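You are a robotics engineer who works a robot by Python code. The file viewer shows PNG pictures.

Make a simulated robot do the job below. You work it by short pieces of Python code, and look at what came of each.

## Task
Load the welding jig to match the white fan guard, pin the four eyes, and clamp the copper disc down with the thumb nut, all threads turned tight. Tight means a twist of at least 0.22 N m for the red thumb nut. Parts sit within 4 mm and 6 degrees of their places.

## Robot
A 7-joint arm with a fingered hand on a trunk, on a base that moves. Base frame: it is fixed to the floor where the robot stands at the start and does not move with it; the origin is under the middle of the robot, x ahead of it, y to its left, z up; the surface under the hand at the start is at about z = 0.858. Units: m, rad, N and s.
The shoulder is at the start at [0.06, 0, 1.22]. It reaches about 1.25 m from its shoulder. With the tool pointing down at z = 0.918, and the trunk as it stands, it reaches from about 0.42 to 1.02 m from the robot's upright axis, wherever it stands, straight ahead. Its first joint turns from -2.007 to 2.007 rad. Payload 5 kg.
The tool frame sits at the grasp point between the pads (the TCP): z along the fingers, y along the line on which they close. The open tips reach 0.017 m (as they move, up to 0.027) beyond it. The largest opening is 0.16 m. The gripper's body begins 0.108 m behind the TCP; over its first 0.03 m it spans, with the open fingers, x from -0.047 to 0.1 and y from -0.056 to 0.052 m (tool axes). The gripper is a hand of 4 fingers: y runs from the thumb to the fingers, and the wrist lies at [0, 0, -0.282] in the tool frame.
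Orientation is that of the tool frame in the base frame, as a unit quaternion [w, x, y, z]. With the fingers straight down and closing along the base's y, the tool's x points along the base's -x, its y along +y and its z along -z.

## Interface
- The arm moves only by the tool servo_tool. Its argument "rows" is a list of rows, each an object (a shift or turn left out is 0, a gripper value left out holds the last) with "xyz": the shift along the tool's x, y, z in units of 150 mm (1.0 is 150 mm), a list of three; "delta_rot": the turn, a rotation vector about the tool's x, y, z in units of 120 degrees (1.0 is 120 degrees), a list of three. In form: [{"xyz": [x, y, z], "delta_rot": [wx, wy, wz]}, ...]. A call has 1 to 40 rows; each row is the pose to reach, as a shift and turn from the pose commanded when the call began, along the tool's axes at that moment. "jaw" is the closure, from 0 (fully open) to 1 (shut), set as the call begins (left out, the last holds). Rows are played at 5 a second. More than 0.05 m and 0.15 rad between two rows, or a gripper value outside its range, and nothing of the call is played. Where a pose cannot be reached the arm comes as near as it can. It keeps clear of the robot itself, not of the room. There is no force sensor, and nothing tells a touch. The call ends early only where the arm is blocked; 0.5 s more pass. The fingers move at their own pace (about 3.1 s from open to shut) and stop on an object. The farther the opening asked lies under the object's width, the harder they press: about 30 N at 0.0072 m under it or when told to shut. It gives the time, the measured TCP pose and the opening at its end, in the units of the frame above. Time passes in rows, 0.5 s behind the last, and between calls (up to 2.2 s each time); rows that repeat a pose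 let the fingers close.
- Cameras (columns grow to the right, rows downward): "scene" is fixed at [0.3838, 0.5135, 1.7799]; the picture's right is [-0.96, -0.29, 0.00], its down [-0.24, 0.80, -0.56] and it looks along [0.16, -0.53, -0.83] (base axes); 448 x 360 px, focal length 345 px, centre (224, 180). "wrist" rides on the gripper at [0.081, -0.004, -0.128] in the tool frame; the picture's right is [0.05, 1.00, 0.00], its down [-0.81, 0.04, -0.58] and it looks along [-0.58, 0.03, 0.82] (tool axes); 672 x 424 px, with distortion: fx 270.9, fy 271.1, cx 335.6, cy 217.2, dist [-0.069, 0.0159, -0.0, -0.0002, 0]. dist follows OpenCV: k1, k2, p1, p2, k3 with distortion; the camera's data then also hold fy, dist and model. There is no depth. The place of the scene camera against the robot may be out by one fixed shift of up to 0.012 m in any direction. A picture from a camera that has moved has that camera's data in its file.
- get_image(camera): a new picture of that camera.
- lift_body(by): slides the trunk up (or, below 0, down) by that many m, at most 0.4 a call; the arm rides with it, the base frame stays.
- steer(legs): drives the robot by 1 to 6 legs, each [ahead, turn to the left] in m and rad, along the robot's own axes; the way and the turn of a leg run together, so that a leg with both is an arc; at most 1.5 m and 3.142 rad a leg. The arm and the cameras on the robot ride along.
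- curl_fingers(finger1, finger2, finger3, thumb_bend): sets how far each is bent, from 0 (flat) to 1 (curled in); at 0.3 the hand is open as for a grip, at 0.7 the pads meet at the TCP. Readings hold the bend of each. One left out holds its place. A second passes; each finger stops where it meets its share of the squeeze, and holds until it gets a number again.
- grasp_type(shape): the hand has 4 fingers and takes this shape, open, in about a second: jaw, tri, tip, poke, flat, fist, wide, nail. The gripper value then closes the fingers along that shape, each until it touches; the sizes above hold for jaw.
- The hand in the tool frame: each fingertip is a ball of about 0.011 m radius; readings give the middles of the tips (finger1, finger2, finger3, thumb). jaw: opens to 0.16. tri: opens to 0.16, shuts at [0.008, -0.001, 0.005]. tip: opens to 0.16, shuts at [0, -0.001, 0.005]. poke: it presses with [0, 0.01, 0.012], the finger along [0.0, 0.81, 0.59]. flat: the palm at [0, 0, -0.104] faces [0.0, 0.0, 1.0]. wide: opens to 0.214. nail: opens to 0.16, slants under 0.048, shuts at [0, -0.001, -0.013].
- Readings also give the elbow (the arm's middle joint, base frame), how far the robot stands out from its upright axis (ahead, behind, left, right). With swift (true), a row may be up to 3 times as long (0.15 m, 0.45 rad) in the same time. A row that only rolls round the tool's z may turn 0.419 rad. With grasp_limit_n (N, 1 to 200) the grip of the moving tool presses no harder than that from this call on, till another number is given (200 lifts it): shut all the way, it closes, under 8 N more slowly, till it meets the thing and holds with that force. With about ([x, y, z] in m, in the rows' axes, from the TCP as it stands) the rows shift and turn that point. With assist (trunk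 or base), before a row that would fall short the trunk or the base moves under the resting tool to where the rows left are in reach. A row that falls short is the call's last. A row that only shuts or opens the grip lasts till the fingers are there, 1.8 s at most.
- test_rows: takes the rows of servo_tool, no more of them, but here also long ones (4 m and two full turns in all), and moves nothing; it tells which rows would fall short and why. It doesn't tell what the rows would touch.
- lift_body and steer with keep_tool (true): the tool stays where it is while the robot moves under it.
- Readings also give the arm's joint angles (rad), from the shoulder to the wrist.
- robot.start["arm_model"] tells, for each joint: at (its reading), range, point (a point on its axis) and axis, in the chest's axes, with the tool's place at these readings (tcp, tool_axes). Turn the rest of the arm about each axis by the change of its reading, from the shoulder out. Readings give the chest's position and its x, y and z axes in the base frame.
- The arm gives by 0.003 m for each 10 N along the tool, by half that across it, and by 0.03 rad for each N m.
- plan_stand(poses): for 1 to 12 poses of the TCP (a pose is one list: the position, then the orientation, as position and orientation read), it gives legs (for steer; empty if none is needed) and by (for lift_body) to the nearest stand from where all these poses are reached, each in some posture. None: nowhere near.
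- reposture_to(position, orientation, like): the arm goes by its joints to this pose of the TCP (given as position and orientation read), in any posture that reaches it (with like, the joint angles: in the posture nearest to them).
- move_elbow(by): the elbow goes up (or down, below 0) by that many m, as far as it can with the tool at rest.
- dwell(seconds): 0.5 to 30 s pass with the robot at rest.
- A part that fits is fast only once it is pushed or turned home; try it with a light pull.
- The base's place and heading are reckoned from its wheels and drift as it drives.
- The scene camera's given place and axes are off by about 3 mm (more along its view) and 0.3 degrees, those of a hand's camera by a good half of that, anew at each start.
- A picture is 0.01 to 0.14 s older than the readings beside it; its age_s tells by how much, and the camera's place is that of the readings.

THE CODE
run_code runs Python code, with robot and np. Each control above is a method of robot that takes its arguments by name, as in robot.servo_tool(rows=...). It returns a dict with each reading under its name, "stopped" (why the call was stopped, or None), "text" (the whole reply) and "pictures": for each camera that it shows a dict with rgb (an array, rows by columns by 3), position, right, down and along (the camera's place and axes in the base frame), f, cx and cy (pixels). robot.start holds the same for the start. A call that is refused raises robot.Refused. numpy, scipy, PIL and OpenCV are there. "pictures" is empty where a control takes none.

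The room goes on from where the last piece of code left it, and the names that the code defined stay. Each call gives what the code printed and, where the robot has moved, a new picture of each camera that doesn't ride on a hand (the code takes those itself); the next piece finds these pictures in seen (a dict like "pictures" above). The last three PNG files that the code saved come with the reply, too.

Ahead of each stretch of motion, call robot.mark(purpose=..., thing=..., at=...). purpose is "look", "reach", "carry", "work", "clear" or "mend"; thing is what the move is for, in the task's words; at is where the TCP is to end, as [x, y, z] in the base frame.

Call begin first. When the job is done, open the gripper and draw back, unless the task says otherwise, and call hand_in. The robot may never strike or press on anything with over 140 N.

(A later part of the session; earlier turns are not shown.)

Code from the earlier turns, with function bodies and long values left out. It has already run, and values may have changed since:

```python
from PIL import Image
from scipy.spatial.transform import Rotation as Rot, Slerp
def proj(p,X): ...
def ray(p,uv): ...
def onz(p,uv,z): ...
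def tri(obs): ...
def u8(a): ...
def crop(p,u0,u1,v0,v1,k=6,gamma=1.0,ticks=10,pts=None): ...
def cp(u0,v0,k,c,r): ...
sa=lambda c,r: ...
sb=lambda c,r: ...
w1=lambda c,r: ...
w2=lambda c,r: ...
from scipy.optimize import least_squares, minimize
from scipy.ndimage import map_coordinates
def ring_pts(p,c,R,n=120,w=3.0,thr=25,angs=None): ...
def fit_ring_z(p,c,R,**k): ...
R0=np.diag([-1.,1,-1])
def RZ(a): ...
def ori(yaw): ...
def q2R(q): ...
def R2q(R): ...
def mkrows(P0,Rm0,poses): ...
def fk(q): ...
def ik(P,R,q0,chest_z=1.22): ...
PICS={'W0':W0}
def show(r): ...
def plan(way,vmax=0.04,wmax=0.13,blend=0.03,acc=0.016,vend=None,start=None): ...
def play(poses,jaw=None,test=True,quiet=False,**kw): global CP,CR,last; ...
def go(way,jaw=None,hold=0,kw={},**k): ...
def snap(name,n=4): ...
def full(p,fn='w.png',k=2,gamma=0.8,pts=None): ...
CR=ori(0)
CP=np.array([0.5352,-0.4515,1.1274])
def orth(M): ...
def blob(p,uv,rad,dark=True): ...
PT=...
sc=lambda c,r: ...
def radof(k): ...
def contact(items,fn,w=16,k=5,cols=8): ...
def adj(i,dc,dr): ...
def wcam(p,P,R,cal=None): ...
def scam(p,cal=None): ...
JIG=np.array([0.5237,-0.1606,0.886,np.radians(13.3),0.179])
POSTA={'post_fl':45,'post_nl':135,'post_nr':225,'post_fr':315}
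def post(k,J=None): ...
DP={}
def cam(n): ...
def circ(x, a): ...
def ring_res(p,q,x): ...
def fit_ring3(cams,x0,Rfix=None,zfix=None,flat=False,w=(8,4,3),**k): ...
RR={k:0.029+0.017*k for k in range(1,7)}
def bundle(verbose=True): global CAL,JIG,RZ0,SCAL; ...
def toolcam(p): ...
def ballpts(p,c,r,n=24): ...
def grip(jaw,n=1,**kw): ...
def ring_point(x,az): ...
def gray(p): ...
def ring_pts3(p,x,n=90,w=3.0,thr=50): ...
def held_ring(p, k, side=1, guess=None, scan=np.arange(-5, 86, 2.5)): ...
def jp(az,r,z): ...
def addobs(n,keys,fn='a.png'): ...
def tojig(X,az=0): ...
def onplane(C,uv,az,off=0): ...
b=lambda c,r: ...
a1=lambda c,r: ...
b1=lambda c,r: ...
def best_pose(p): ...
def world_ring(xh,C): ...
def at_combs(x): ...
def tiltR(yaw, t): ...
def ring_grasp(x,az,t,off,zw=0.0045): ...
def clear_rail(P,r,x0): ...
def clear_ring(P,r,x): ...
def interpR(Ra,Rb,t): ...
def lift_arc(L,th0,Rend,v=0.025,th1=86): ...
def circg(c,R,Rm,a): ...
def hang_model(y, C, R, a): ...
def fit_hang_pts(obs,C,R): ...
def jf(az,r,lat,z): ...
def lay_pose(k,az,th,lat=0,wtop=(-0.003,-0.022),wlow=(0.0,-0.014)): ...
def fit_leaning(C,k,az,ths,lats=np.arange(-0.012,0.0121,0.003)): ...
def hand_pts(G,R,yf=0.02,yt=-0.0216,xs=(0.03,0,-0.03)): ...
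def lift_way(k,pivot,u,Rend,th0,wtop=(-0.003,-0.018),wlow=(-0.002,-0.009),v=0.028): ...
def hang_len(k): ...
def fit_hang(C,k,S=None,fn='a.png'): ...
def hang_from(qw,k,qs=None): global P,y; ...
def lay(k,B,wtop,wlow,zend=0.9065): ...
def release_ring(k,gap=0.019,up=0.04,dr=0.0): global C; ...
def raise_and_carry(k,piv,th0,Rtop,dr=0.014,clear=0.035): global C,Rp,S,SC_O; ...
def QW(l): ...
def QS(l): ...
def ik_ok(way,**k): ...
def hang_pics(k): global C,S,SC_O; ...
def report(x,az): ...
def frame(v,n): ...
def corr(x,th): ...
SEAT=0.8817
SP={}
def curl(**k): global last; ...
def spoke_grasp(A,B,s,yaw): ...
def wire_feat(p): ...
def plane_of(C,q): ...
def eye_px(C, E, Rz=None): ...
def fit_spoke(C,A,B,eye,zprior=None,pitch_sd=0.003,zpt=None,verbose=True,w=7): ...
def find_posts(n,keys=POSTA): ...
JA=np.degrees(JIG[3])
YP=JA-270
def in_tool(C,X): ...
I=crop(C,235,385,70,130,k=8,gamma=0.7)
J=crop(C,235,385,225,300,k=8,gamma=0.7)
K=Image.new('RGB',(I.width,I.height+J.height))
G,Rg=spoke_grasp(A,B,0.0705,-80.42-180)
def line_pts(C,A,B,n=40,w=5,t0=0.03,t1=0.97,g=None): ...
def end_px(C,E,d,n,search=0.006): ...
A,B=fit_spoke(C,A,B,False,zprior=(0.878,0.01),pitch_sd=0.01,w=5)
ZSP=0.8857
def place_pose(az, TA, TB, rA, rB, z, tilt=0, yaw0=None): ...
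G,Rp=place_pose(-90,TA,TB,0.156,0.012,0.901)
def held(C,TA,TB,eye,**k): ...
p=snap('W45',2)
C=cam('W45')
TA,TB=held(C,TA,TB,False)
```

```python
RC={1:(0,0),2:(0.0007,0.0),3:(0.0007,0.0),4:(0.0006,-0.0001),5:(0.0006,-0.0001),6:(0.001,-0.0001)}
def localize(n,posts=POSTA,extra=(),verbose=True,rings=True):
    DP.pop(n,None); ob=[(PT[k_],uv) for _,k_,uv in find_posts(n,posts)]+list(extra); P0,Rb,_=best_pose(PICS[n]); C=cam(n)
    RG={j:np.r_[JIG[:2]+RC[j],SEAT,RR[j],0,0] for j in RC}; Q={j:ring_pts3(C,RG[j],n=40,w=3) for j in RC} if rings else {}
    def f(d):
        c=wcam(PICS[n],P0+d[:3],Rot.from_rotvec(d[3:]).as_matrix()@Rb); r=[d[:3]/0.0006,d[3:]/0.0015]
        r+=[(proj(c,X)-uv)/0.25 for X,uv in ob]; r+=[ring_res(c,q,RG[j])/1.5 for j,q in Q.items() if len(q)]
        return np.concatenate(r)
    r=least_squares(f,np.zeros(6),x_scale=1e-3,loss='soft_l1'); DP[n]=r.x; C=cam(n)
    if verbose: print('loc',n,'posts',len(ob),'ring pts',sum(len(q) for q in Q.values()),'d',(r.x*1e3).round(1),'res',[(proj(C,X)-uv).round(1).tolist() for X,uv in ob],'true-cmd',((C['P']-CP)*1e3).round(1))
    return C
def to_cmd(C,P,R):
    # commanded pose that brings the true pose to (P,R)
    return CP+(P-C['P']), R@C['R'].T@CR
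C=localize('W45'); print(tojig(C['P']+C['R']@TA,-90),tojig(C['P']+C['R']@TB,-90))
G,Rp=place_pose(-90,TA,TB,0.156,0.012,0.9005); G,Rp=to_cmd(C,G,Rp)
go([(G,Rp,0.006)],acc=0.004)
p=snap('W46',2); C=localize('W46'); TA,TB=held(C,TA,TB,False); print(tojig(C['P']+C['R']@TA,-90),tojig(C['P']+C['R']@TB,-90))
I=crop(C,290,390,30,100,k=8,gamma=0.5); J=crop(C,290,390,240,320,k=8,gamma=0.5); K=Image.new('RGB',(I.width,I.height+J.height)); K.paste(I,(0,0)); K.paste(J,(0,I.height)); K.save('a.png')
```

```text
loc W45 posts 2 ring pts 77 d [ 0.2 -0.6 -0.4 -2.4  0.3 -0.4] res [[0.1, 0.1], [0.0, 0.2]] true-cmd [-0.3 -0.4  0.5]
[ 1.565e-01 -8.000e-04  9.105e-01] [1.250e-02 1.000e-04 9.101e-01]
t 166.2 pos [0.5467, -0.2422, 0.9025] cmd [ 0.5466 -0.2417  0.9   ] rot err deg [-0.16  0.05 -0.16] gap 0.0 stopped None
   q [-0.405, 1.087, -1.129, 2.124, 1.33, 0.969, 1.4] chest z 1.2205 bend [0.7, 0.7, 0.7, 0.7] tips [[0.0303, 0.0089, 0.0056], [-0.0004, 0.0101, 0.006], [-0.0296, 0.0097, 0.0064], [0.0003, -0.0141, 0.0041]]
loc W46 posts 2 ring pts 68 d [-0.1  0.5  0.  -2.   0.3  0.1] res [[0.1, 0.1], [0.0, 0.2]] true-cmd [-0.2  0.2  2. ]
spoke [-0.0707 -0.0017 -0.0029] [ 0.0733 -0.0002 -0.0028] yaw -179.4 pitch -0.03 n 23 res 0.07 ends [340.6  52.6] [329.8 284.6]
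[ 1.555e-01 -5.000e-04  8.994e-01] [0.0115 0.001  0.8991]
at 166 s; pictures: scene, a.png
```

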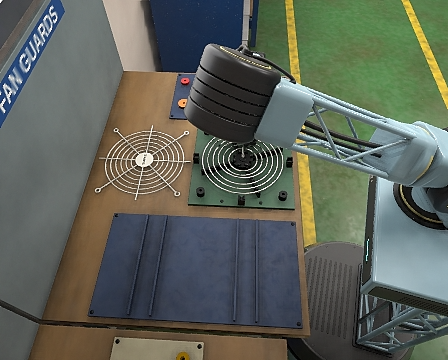

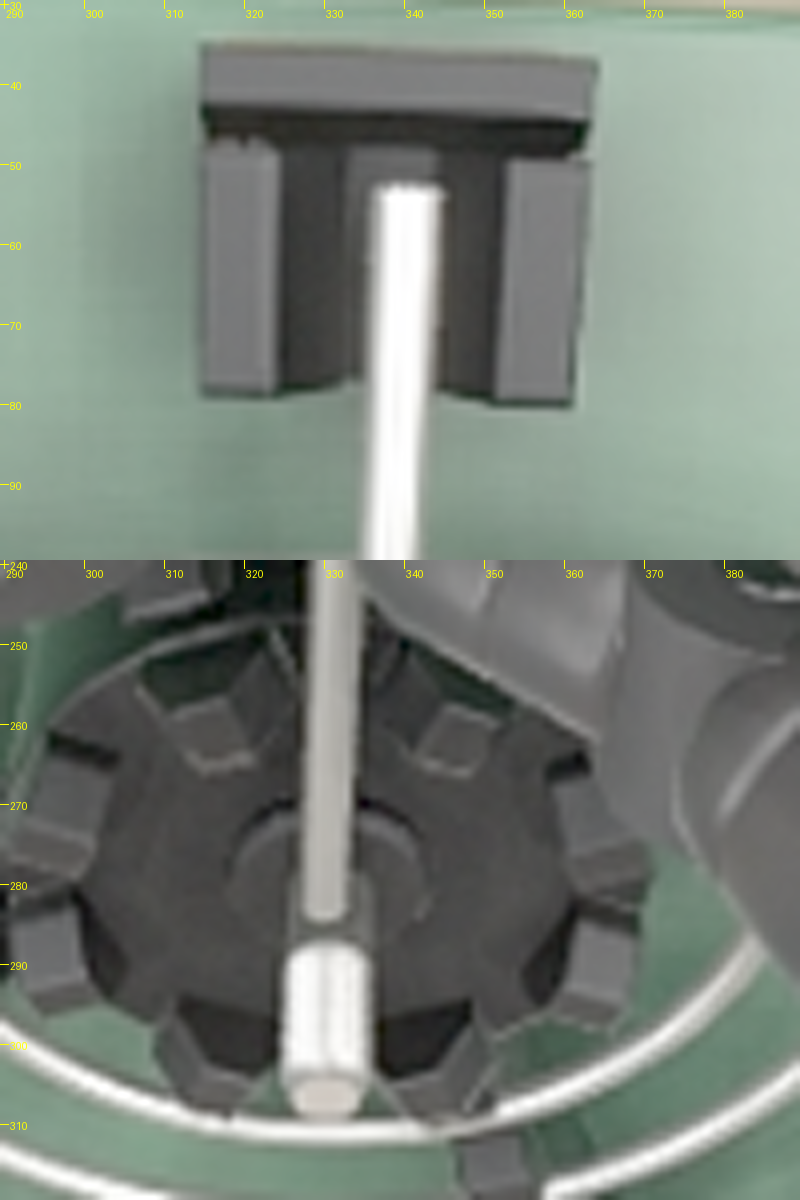

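```python
def release_spoke(az,G,Rr,gap=0.013,up=0.03):
    robot.mark(purpose='clear',thing='spoke',at=(G+[0,0,up]).tolist())
    ps=[(G,Rr)]*4+plan([(G+[0,0,up],Rr)],start=(G,Rr),vend=0.008)
    play(ps,jaw=1-gap/0.16)
G=CP+RZ(JA-90)@[0.0011,0,0.0028]
go([(G,CR.copy(),0.004)],acc=0.004)
release_spoke(-90,G,CR.copy())
p=snap('W47',2); C=localize('W47')
def check_spoke(C,az,eye=False,fn='a.png'):
    A,B=fit_spoke(C,jf(az,0.18 if eye else 0.156,0,ZSP),jf(az,0.012,0,ZSP),eye,zprior=(ZSP,0.001),pitch_sd=0.003,w=5); print(az,tojig(A,az),tojig(B,az))
    ims=[]
    for X in (A,B):
        u,v=proj(C,X).astype(int); u=int(np.clip(u,45,626)); v=int(np.clip(v,40,380)); ims.append(crop(C,u-45,u+45,v-40,v+40,k=7,gamma=0.5))
    K=Image.new('RGB',(ims[0].width*2,ims[0].height)); K.paste(ims[0],(0,0)); K.paste(ims[1],(ims[0].width,0)); K.save(fn); return A,B
check_spoke(C,-90); full(C,gamma=0.6)
```

```text
t 167.2 pos [0.5472, -0.2438, 0.9028] cmd [ 0.5469 -0.2428  0.9028] rot err deg [-0.16  0.05 -0.16] gap 0.0 stopped None
   q [-0.403, 1.086, -1.131, 2.121, 1.325, 0.97, 1.401] chest z 1.2203 bend [0.7, 0.7, 0.7, 0.7] tips [[0.0297, 0.0098, 0.0064], [-0.0004, 0.0101, 0.006], [-0.0296, 0.0097, 0.0064], [0.0003, -0.0141, 0.0041]]
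t 169.9 pos [0.5464, -0.2432, 0.933] cmd [ 0.5469 -0.2428  0.9328] rot err deg [-0.16  0.05 -0.16] gap 0.0116 stopped None
   q [-0.429, 1.054, -1.182, 2.124, 1.272, 0.998, 1.429] chest z 1.2215 bend [0.67, 0.67, 0.67, 0.67] tips [[0.0295, 0.0166, 0.0077], [0.0, 0.0169, 0.0066], [-0.0304, 0.0177, 0.0062], [-0.0004, -0.0203, 0.0048]]
loc W47 posts 2 ring pts 98 d [-0.5  0.7 -0.1 -1.   0.4 -0.2] res [[0.1, 0.2], [0.0, 0.3]] true-cmd [-0.4  0.5  0. ]
spoke [ 0.5631 -0.3113  0.8851] [ 0.5323 -0.1706  0.885 ] yaw -77.66 pitch 0.02 n 40 res 0.03 ends [338.5  47.1] [329.5 243.4]
-90 [ 1.564e-01 -4.000e-04  8.851e-01] [0.0124 0.0017 0.885 ]
at 170 s; pictures: scene, a.png, w.png
```

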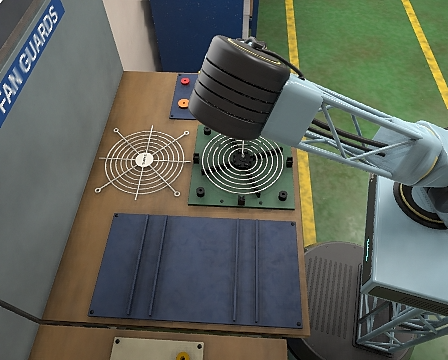

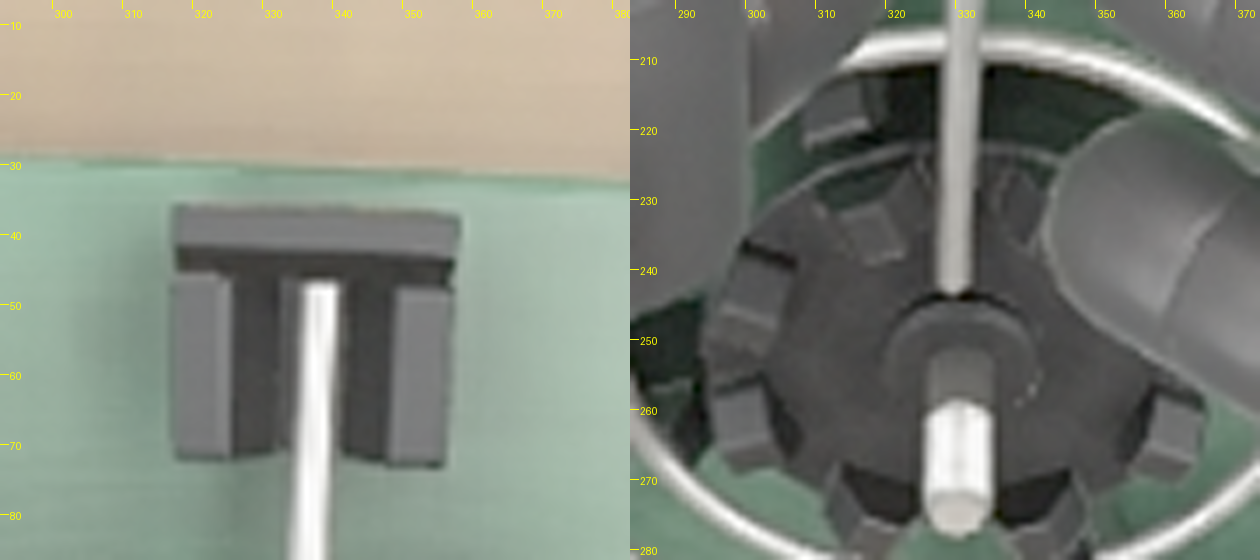

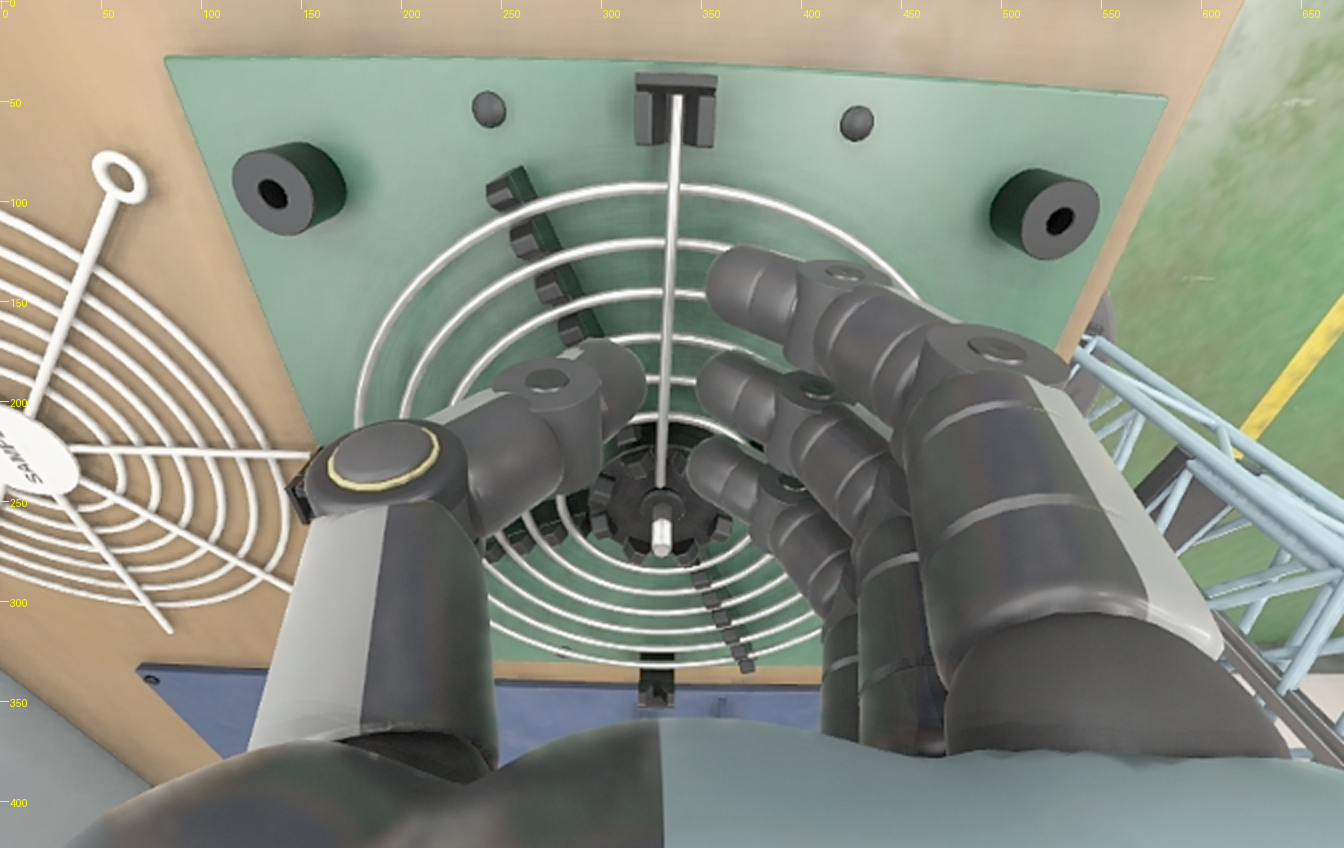

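```python
print(proj(C,np.r_[JIG[:2],0.912]),proj(C,np.r_[JIG[:2],0.8865]),proj(C,jf(-90,0.012,0,ZSP)),proj(C,jf(-90,0.156,0,ZSP)))
for j in (1,3,6): 
    x=fit_ring3([C],np.r_[JIG[:2],SEAT,RR[j],0,0],Rfix=RR[j],flat=True,w=(3,3)); print(j,tojig(x[:3],-90))
q=line_pts(C,jf(-90,0.156,0,ZSP),jf(-90,0.012,0,ZSP),n=60,w=4); print(np.array([tojig(X,-90)[:2] for X in onz(C,q,ZSP)])[::3].T)
```

```text
[330.8320251  275.91831245] [331.1109144  254.15946081] [331.45267335 243.19718303] [337.84070947  48.06715015]
ring [ 0.5277 -0.1586  0.8818  0.046 ] tilt deg [0. 0.] n [39] res px 0.05
1 [-2.000e-04 -1.000e-04  8.818e-01]
ring [ 0.5286 -0.1587  0.8817  0.08  ] tilt deg [0. 0.] n [34] res px 0.05
3 [0.000e+00 7.000e-04 8.817e-01]
ring [ 0.5285 -0.1589  0.8817  0.131 ] tilt deg [-0.  0.] n [40] res px 0.07
6 [2.000e-04 6.000e-04 8.817e-01]
[[0.1356 0.1196 0.1081 0.092  0.0851 0.0737 0.0668 0.0576 0.0507 0.0416
  0.0347 0.0278 0.0209]
 [0.     0.0002 0.0004 0.0006 0.0007 0.0008 0.0009 0.001  0.0013 0.0012
  0.0013 0.0014 0.0016]]
at 170 s; pictures: none, as the robot has not moved
```

```python
ZW=0.0052
def pick_spoke(name,s,yaw,tilt=0,via=(),label='plain spoke',gap=0.013):
    global C,TA,TB
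    eye=name[0]=='e'; A,B=SP[name]; d=(B-A)/np.linalg.norm(B-A); Rg=tiltR(yaw,tilt); W=A+d*s; G=W-Rg@np.array([0,-0.0005,ZW])
    robot.mark(purpose='reach',thing=label,at=G.tolist())
    h=np.r_[(CP-G)[:2],0]; h/=np.linalg.norm(h)
    go(list(via)+[(G+0.02*h+[0,0,0.045],Rg),(G+[0,0,0.022],Rg,0.02),(G,Rg,0.009)],blend=0.03,jaw=1-gap/0.16,wmax=0.14)
    p=snap('G'+name,2); C=cam('G'+name); A,B=fit_spoke(C,A,B,eye,zprior=(0.8758,0.0006),w=4)
    W=A+d*s; e=in_tool(C,W); print('wire in tool',e,'true-cmd',((C['P']-CP)*1e3).round(1))
    if abs(e[2]-ZW)>0.0008 or abs(e[1]+0.0005)>0.0015:
        go([(CP+CR@np.array([0,e[1]+0.0005,e[2]-ZW]),CR.copy(),0.004)],acc=0.004)
    grip(1-0.0015/0.16,n=2,grasp_limit_n=8)
    p=snap('K'+name,2); C=cam('K'+name); a,b=in_tool(C,A),in_tool(C,B); a[2]=b[2]=0.004
    TA,TB=held(C,a,b,eye); print('in hand',TA.round(4),TB.round(4)); full(C,pts=proj(toolcam(C),np.array([TA,TB])))
pick_spoke('p2',0.072,YP,label='second plain spoke')
```

```text
t 172.8 pos [0.5031, -0.4937, 0.8804] cmd [ 0.504  -0.4931  0.8808] rot err deg [-0.09  0.07 -0.07] gap 0.0116 stopped None
   q [0.096, 1.213, -1.105, 1.796, 1.285, 1.058, 1.182] chest z 1.2207 bend [0.67, 0.67, 0.67, 0.67] tips [[0.0295, 0.0166, 0.0077], [0.0, 0.0169, 0.0066], [-0.0304, 0.0177, 0.0062], [-0.0004, -0.0203, 0.0048]]
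spoke [ 0.5214 -0.5624  0.8757] [ 0.4888 -0.4221  0.8756] yaw -76.93 pitch 0.02 n 34 res 0.12 ends [341.4  51.5] [328.4 281.8]
wire in tool [-0.0009 -0.0012  0.0051] true-cmd [ 0.  -0.3 -0.1]
t 174.2 pos [0.5032, -0.4936, 0.88] cmd [ 0.504  -0.4931  0.8808] rot err deg [-0.09  0.07 -0.07] gap 0.0003 stopped None
   q [0.094, 1.215, -1.105, 1.798, 1.285, 1.056, 1.182] chest z 1.2206 bend [0.7, 0.7, 0.7, 0.7] tips [[0.0303, 0.0113, 0.0061], [0.0003, 0.0099, 0.0068], [-0.03, 0.0106, 0.0061], [0.0, -0.0117, 0.0031]]
spoke [-0.0712  0.0003 -0.0041] [ 0.0728 -0.0002 -0.0042] yaw 179.83 pitch 0.02 n 18 res 0.04 ends [345.2  51.5] [329.8 282.7]
in hand [0.0712 0.0003 0.0041] [-0.0728 -0.0002  0.0042]
at 174 s; pictures: scene, w.png
```

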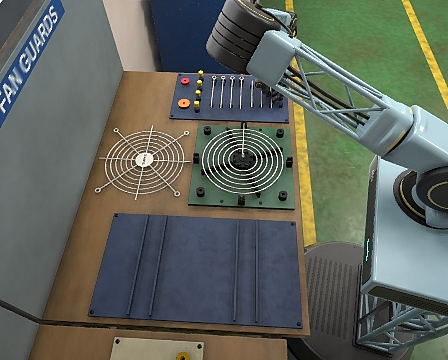

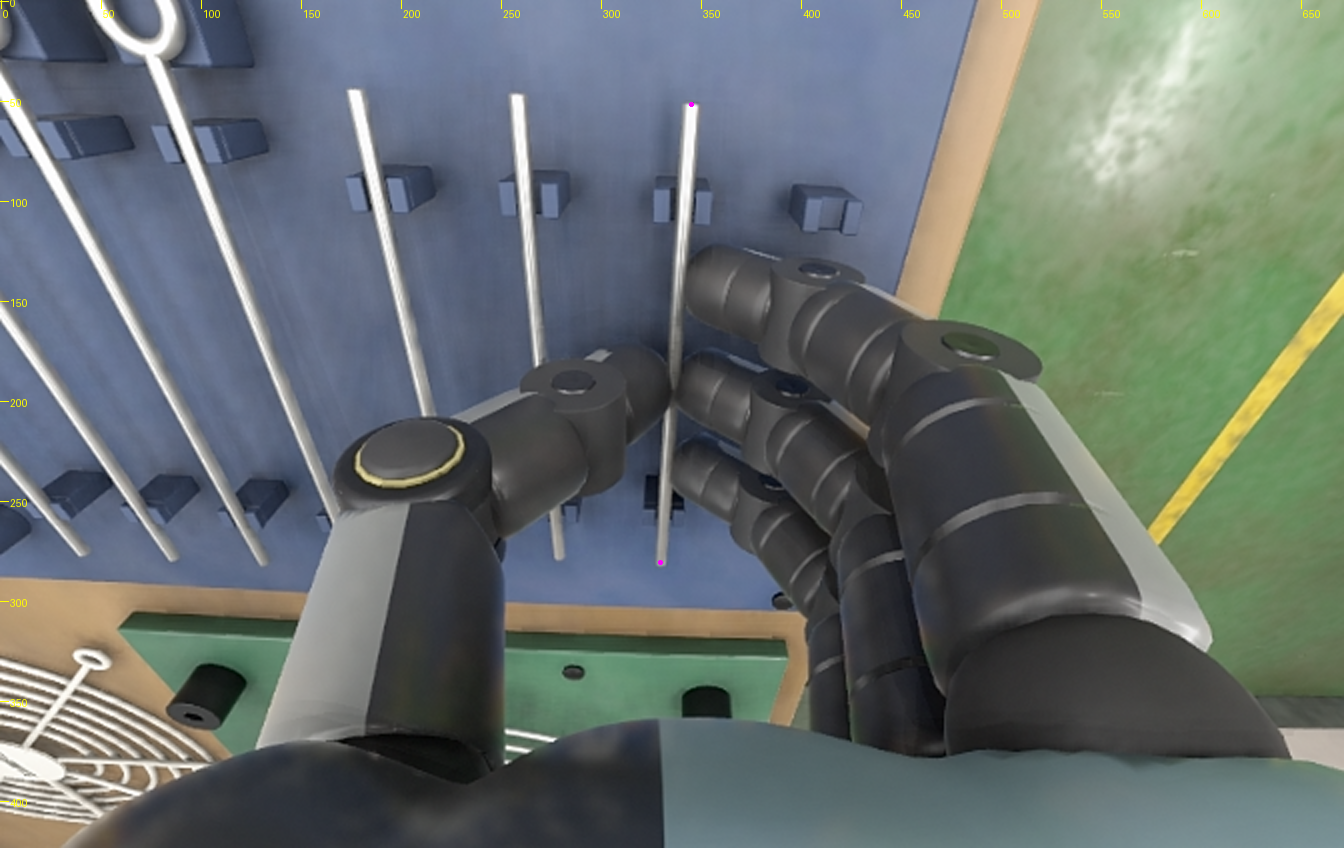

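```python
def carry_spoke(name,az,rA,rB,z,yaw0,tilt=0,zc=0.942,label='plain spoke',lat=0.0):
    global C,TA,TB,Rp
    eye=name[0]=='e'; G,Rp=place_pose(az,TA,TB,rA,rB,z,tilt,yaw0); G=G+RZ(JA+az)@[0,lat,0]
    robot.mark(purpose='carry',thing=label,at=G.tolist())
    D=np.linalg.norm((G-CP)[:2]); f=lambda s:CP[:2]+(G-CP)[:2]*s/D
    go([(CP+[0,0,0.022],CR.copy(),0.012),(np.r_[f(0.035),zc],interpR(CR,Rp,0.05),0.03),(np.r_[f(D/2),zc],interpR(CR,Rp,0.52),0.036),(np.r_[f(D-0.015),zc],Rp,0.036),(G+[0,0,0.016],Rp,0.015),(G,Rp,0.007)],acc=0.01,blend=0.03,wmax=0.135)
    p=snap('P'+name,2); C=localize('P'+name); TA,TB=held(C,TA,TB,eye); A,B=C['P']+C['R']@TA,C['P']+C['R']@TB; print(tojig(A,az),tojig(B,az))
    full(C,gamma=0.6,pts=proj(C,np.array([A,B,jf(az,rA,0,ZSP),jf(az,rB,0,ZSP)])))
carry_spoke('p2',90,0.0124,0.1564,0.9062,YP,label='second plain spoke')
```

```text
t 178.6 pos [0.509, -0.0771, 0.906] cmd [ 0.5089 -0.0774  0.9062] rot err deg [ 0.16  0.02 -0.24] gap 0.0002 stopped None
   q [-0.766, 1.009, -1.138, 2.337, 1.395, 0.899, 1.531] chest z 1.2204 bend [0.7, 0.7, 0.7, 0.7] tips [[0.0299, 0.0104, 0.0063], [-0.0001, 0.0098, 0.0055], [-0.03, 0.0106, 0.0061], [0.0, -0.0117, 0.0031]]
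loc Pp2 posts 0 ring pts 83 d [-0.   0.4 -0.1  0.2 -0.1  0. ] res [] true-cmd [ 0.   0.5 -0.2]
spoke [-0.0713 -0.0004 -0.0042] [ 0.0727  0.0002 -0.0043] yaw -179.77 pitch 0.01 n 25 res 0.08 ends [343.7  51.1] [330.3 282.5]
[ 1.280e-02 -5.000e-04  9.016e-01] [ 1.568e-01 -1.000e-04  9.020e-01]
at 179 s; pictures: scene, w.png
```

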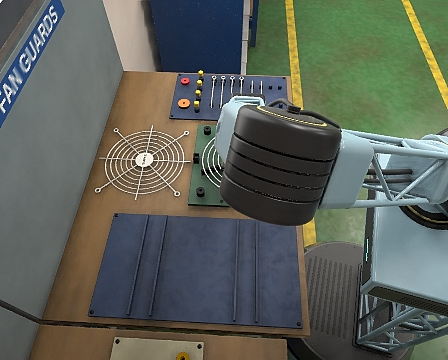

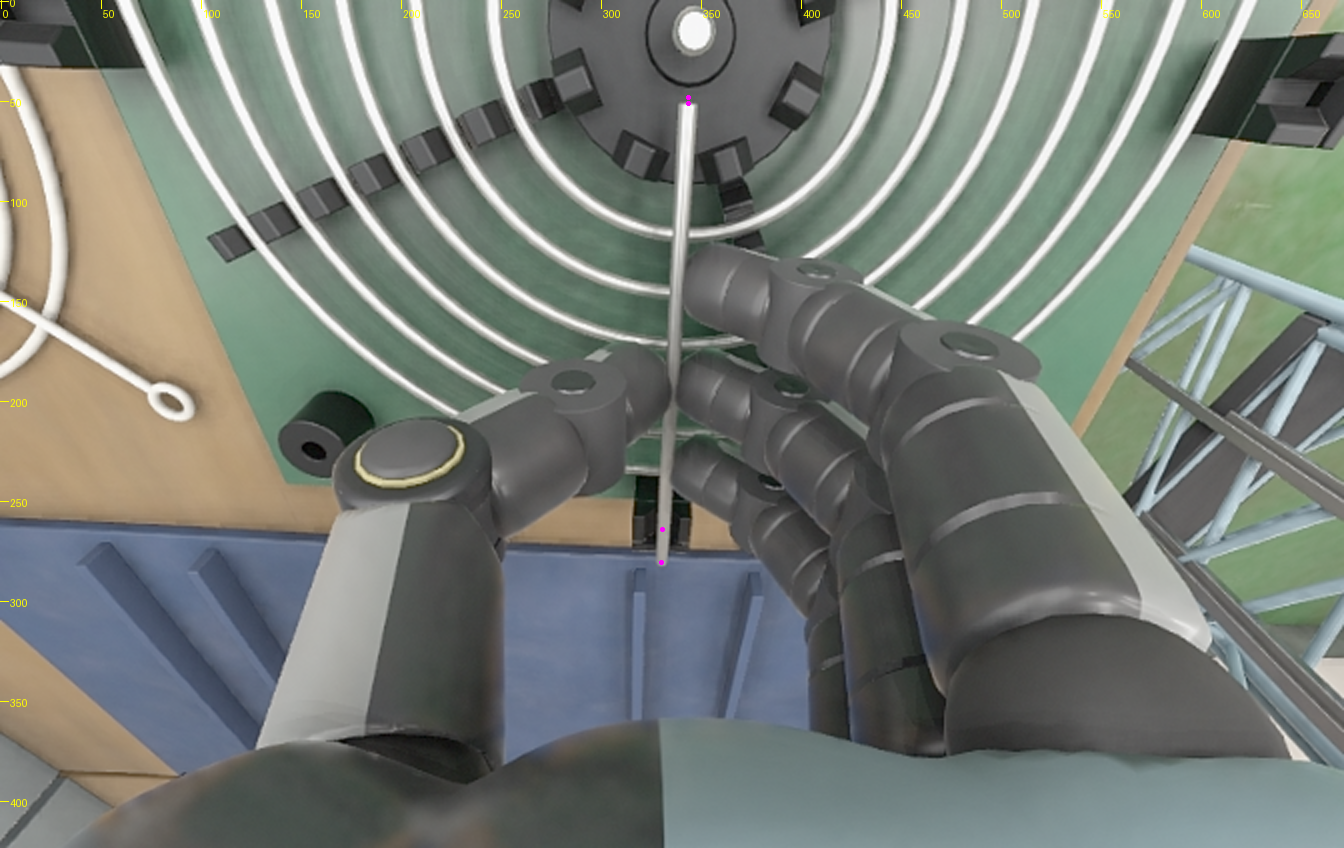

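```python
release_spoke(90,CP+RZ(JA+90)@[-0.0005,0,0],CR.copy())
p=snap('Q2',2); C=localize('Q2'); check_spoke(C,90)
```

```text
t 181.3 pos [0.5098, -0.0773, 0.9373] cmd [ 0.509  -0.0779  0.9362] rot err deg [ 0.16  0.02 -0.24] gap 0.0131 stopped None
   q [-0.801, 0.972, -1.203, 2.339, 1.319, 0.923, 1.576] chest z 1.2204 bend [0.67, 0.67, 0.67, 0.66] tips [[0.0297, 0.0175, 0.0066], [0.0001, 0.0171, 0.0073], [-0.0296, 0.0176, 0.0075], [-0.0001, -0.0195, 0.0042]]
loc Q2 posts 1 ring pts 101 d [-0.2  0.3 -0.7  0.5 -0.2  1.7] res [[0.1, 0.1]] true-cmd [ 0.2  0.  -0.3]
spoke [ 0.4925 -0.0065  0.8857] [ 0.5263 -0.1464  0.8857] yaw 103.58 pitch 0.0 n 34 res 0.04 ends None [340.2  47. ]
90 [ 1.564e-01 -2.000e-04  8.857e-01] [ 0.0124 -0.0013  0.8857]
at 181 s; pictures: scene, a.png
```

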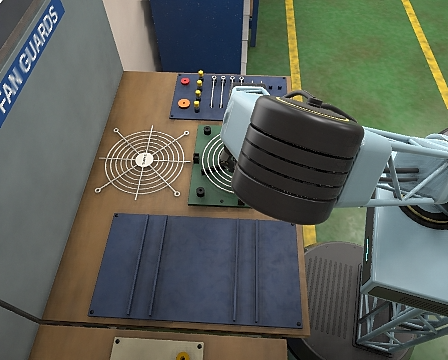

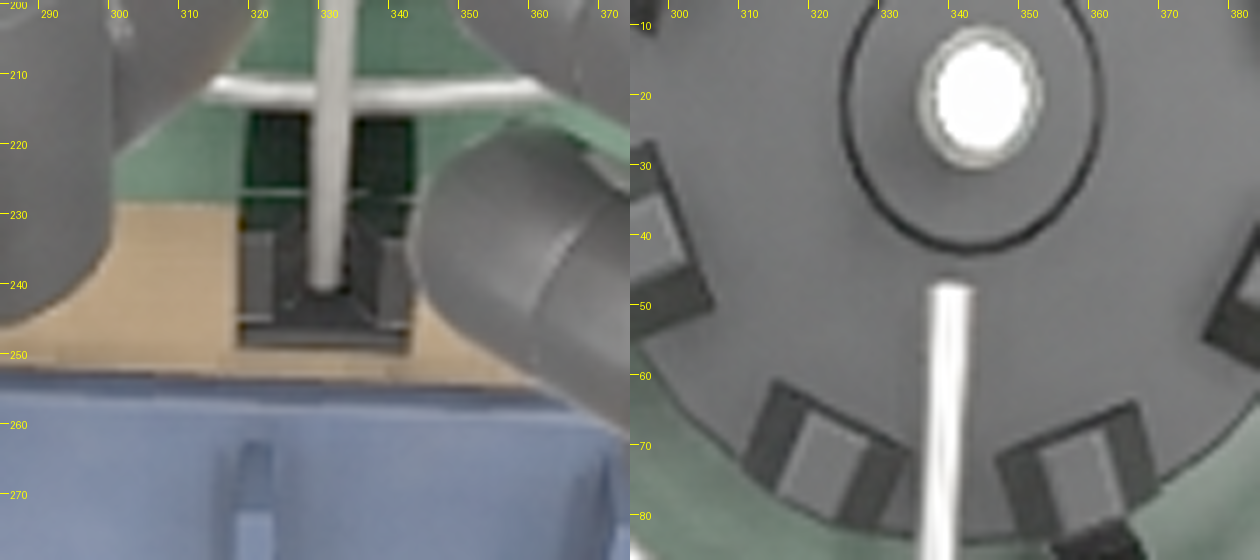

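```python
pick_spoke('p3',0.072,YP,via=[(CP+[0.005,-0.1,0.005],ori(YP))],label='third plain spoke')
```

```text
t 185.0 pos [0.538, -0.4833, 0.8807] cmd [ 0.539  -0.4848  0.881 ] rot err deg [ 0.16  0.02 -0.07] gap 0.0131 stopped None
   q [0.07, 1.225, -1.105, 1.744, 1.269, 1.08, 1.26] chest z 1.22 bend [0.67, 0.67, 0.67, 0.66] tips [[0.0297, 0.0175, 0.0066], [0.0001, 0.0171, 0.0073], [-0.0296, 0.0176, 0.0075], [-0.0001, -0.0195, 0.0042]]
spoke [ 0.5559 -0.5545  0.8753] [ 0.5231 -0.4143  0.8751] yaw -76.82 pitch 0.05 n 36 res 0.07 ends [342.5  49.1] [329.3 279.9]
wire in tool [ 0.     -0.0008  0.0056] true-cmd [-0.3  0.2 -0.1]
t 186.4 pos [0.5378, -0.4835, 0.8808] cmd [ 0.539  -0.4848  0.881 ] rot err deg [ 0.16  0.02 -0.07] gap 0.0015 stopped None
   q [0.07, 1.225, -1.105, 1.744, 1.269, 1.079, 1.258] chest z 1.22 bend [0.7, 0.7, 0.7, 0.69] tips [[0.0302, 0.0095, 0.0061], [0.0, 0.0102, 0.0057], [-0.0295, 0.0099, 0.0073], [0.0003, -0.0128, 0.0033]]
spoke [-0.072  -0.0005 -0.0055] [ 0.072  -0.0015 -0.0059] yaw 179.61 pitch 0.15 n 16 res 0.07 ends [343.5  49.2] [328.1 280.1]
in hand [ 0.072  -0.0005  0.0055] [-0.072  -0.0015  0.0059]
at 186 s; pictures: scene, w.png
```

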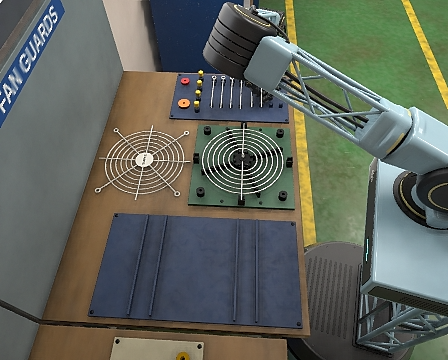

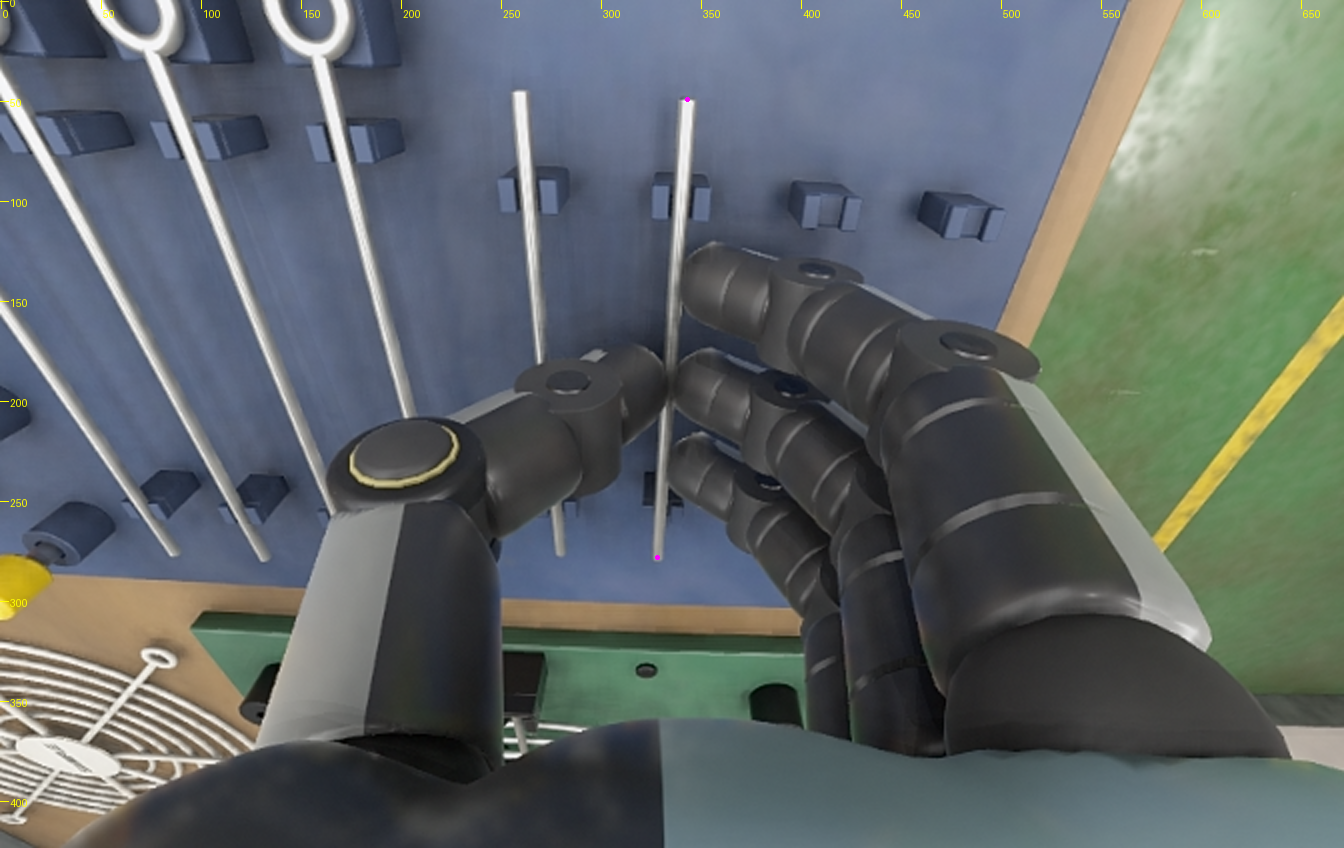

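```python
carry_spoke('p3',0,0.1562,0.0122,0.9030,YP+90,zc=0.935,label='third plain spoke')
```

```text
t 191.2 pos [0.6087, -0.1411, 0.9027] cmd [ 0.6101 -0.1406  0.903 ] rot err deg [-0.11 -0.01 -0.21] gap 0.0012 stopped None
   q [-0.469, 0.923, -0.92, 2.063, 1.127, 0.778, 0.157] chest z 1.2201 bend [0.7, 0.7, 0.7, 0.69] tips [[0.0302, 0.0095, 0.0061], [0.0, 0.0102, 0.0057], [-0.03, 0.009, 0.006], [0.0003, -0.0128, 0.0033]]
loc Pp3 posts 2 ring pts 70 d [-0.1  0.6 -0.4  0.6 -3.   0. ] res [[-0.1, 0.2], [-0.0, 0.2]] true-cmd [-0.8  0.6 -0.1]
spoke [-0.0723 -0.     -0.0057] [ 0.0717 -0.0022 -0.0058] yaw 179.14 pitch 0.0 n 19 res 0.09 ends [344.6  48.3] [327.1 279.9]
[ 0.1559 -0.      0.8975] [0.012  0.0018 0.8969]
at 191 s; pictures: scene, w.png
```

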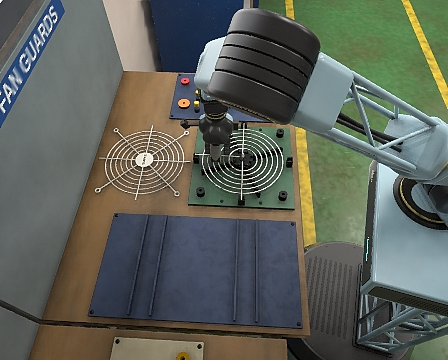

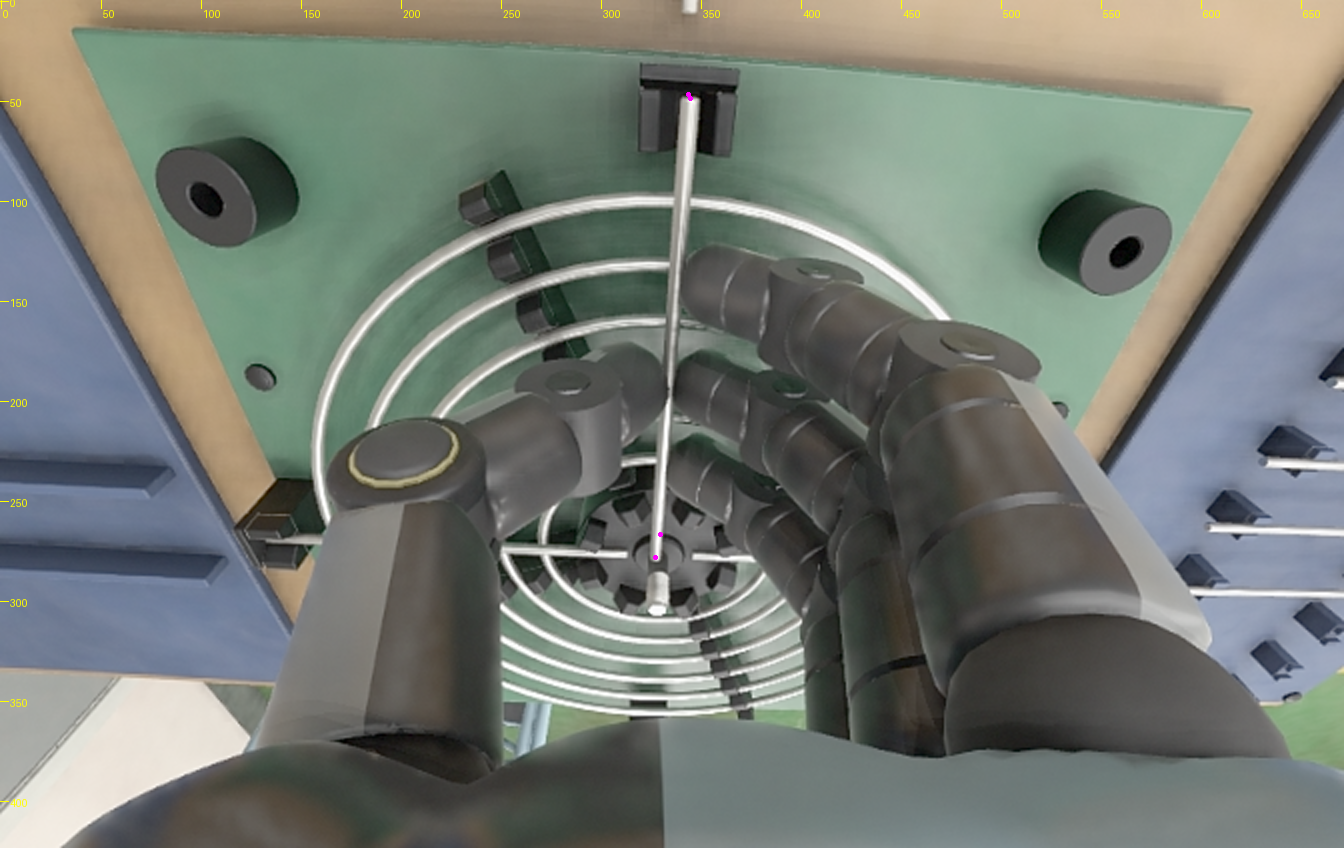

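```python
release_spoke(0,CP+RZ(JA)@[0.0003,-0.0008,0],CR.copy())
p=snap('Q3',2); C=localize('Q3'); A,B=check_spoke(C,0)
assert abs(tojig(B,0)[1])<0.0028 and abs(tojig(A,0)[0]-0.156)<0.0016
pick_spoke('p4',0.072,YP,label='fourth plain spoke')
```

```text
t 194.0 pos [0.6108, -0.1418, 0.933] cmd [ 0.6106 -0.1413  0.933 ] rot err deg [-0.09 -0.24 -0.21] gap 0.0122 stopped None
   q [-0.501, 0.89, -0.972, 2.066, 1.08, 0.815, 0.188] chest z 1.2208 bend [0.67, 0.67, 0.67, 0.67] tips [[0.0302, 0.0163, 0.0058], [-0.0001, 0.0175, 0.0066], [-0.0296, 0.0171, 0.007], [0.0011, -0.0194, 0.0043]]
loc Q3 posts 2 ring pts 89 d [-1.3  0.1 -1.2  0.5 -1.7  0.1] res [[-0.1, 0.3], [-0.0, 0.7]] true-cmd [-1.2  0.1 -1.2]
spoke [ 0.6799 -0.1227  0.8849] [ 0.5395 -0.1546  0.8848] yaw 12.83 pitch 0.02 n 16 res 0.06 ends [338.9  43.7] [327.3 242.6]
0 [1.562e-01 7.000e-04 8.849e-01] [0.0122 0.0015 0.8848]
t 197.8 pos [0.5745, -0.4759, 0.8802] cmd [ 0.574  -0.4766  0.881 ] rot err deg [ 0.02 -0.16  0.09] gap 0.0122 stopped None
   q [0.049, 1.243, -1.103, 1.688, 1.264, 1.094, 1.328] chest z 1.2214 bend [0.67, 0.67, 0.67, 0.67] tips [[0.0302, 0.0163, 0.0058], [-0.0001, 0.0175, 0.0066], [-0.0296, 0.0171, 0.007], [0.0011, -0.0194, 0.0043]]
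spoke [ 0.5905 -0.5462  0.8746] [ 0.5576 -0.406   0.8745] yaw -76.79 pitch 0.06 n 35 res 0.13 ends [344.3  49.4] [330.  279.5]
wire in tool [-0.0001 -0.0001  0.0061] true-cmd [-0.1  0.3 -0.2]
t 198.2 pos [0.5738, -0.4761, 0.8787] cmd [ 0.5737 -0.4767  0.8801] rot err deg [ 0.02 -0.16  0.09] gap 0.0122 stopped None
   q [0.049, 1.243, -1.101, 1.688, 1.265, 1.093, 1.326] chest z 1.2214 bend [0.67, 0.67, 0.67, 0.67] tips [[0.0302, 0.0163, 0.0058], [-0.0001, 0.0175, 0.0066], [-0.0296, 0.0171, 0.007], [0.0011, -0.0194, 0.0043]]
t 199.6 pos [0.5738, -0.476, 0.8787] cmd [ 0.5737 -0.4767  0.8801] rot err deg [ 0.02 -0.16  0.09] gap 0.0009 stopped None
   q [0.049, 1.243, -1.101, 1.688, 1.265, 1.093, 1.326] chest z 1.2214 bend [0.7, 0.7, 0.71, 0.69] tips [[0.0298, 0.01, 0.0056], [0.0, 0.0091, 0.0064], [-0.0299, 0.0087, 0.0057], [0.0003, -0.0127, 0.0034]]
spoke [-0.0717  0.0007 -0.0034] [ 0.0722 -0.0015 -0.0033] yaw 179.15 pitch -0.07 n 21 res 0.12 ends [346.2  50.2] [328.  283.1]
in hand [0.0717 0.0007 0.0034] [-0.0722 -0.0015  0.0033]
at 200 s; pictures: scene, a.png, w.png
```

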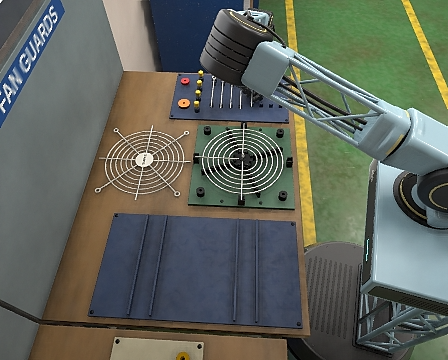

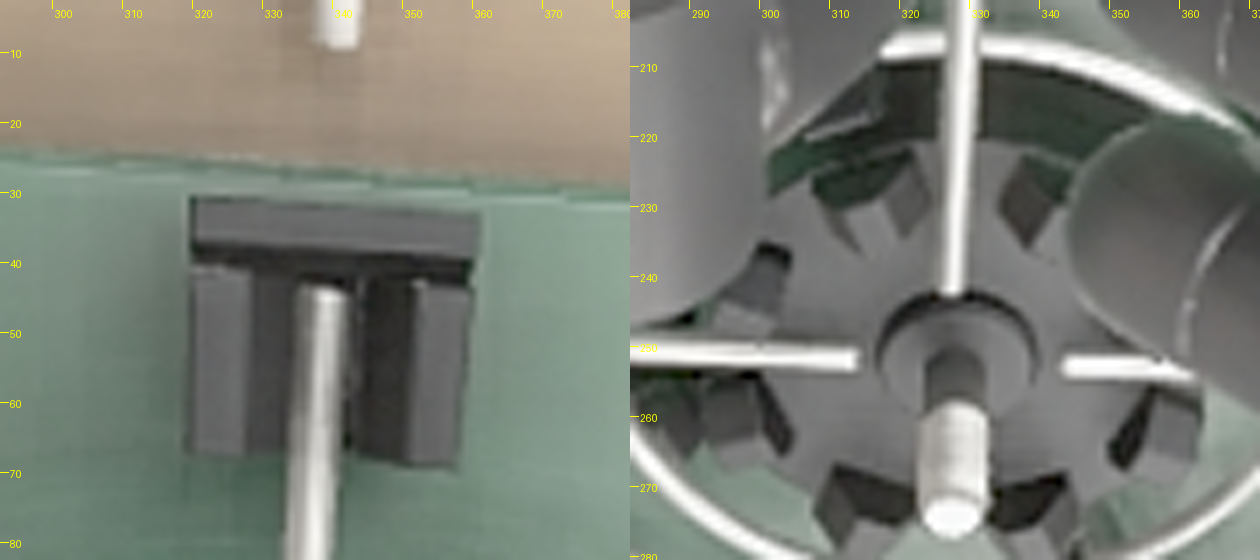

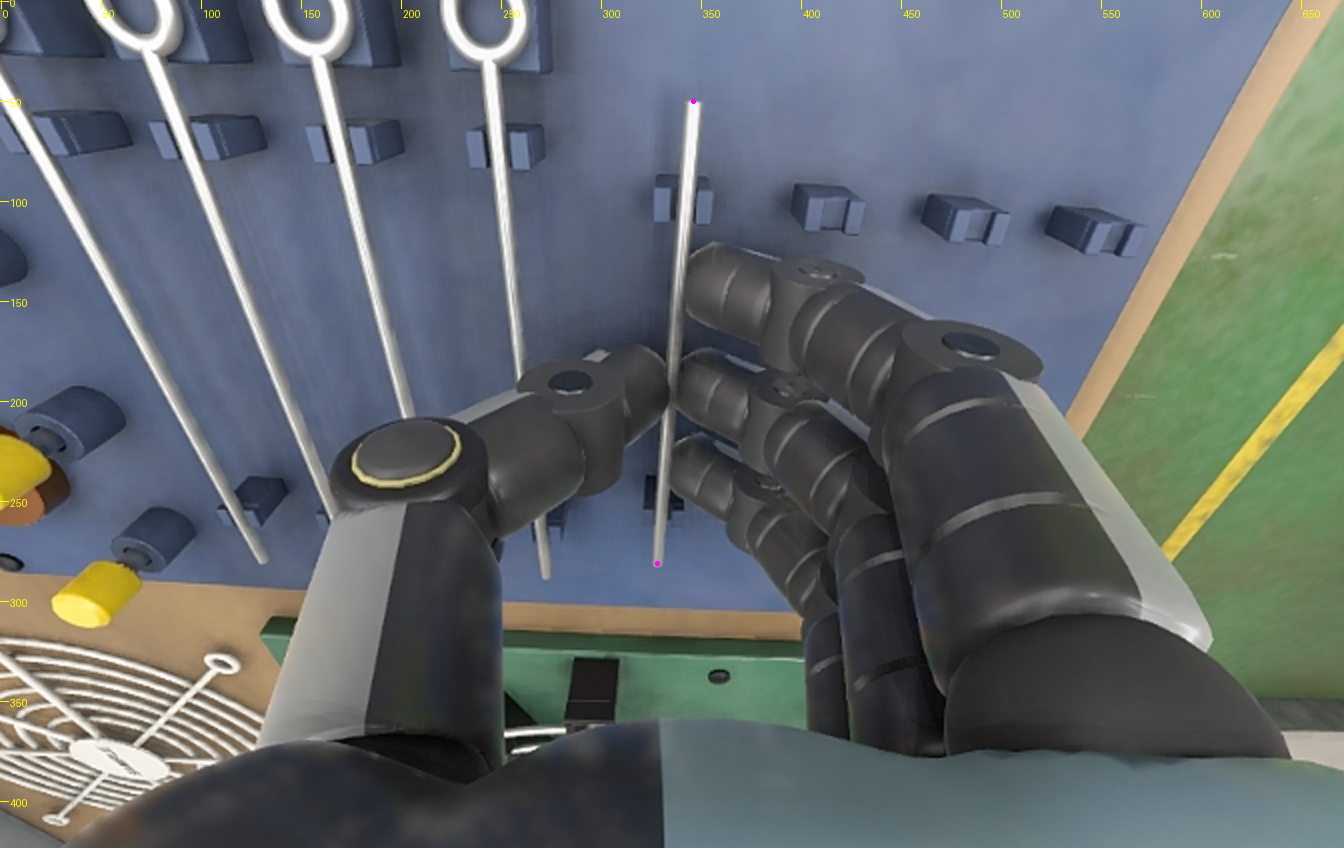

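```python
carry_spoke('p4',180,0.0122,0.1562,0.9058,YP+90,zc=0.935,label='fourth plain spoke',lat=0.0005)
```

```text
t 204.5 pos [0.4456, -0.1799, 0.9056] cmd [ 0.4463 -0.1788  0.9058] rot err deg [ 0.23  0.03 -0.1 ] gap 0.0009 stopped None
   q [-0.37, 0.787, -0.927, 2.407, 1.297, 0.632, -0.293] chest z 1.2193 bend [0.7, 0.7, 0.7, 0.69] tips [[0.0298, 0.01, 0.0056], [0.0, 0.0091, 0.0064], [-0.0299, 0.0087, 0.0057], [0.0003, -0.0127, 0.0034]]
loc Pp4 posts 1 ring pts 79 d [ 0.1 -0.  -0.   0.9  1.2 -0. ] res [[-0.1, 0.3]] true-cmd [-0.2 -0.2  0. ]
spoke [-0.0721 -0.0004 -0.0021] [ 0.0719 -0.0003 -0.0017] yaw -179.95 pitch -0.13 n 23 res 0.09 ends [343.9  49.4] [329.6 284.6]
[ 1.220e-02 -3.000e-04  9.038e-01] [0.1562 0.0015 0.9041]
at 205 s; pictures: scene, w.png
```

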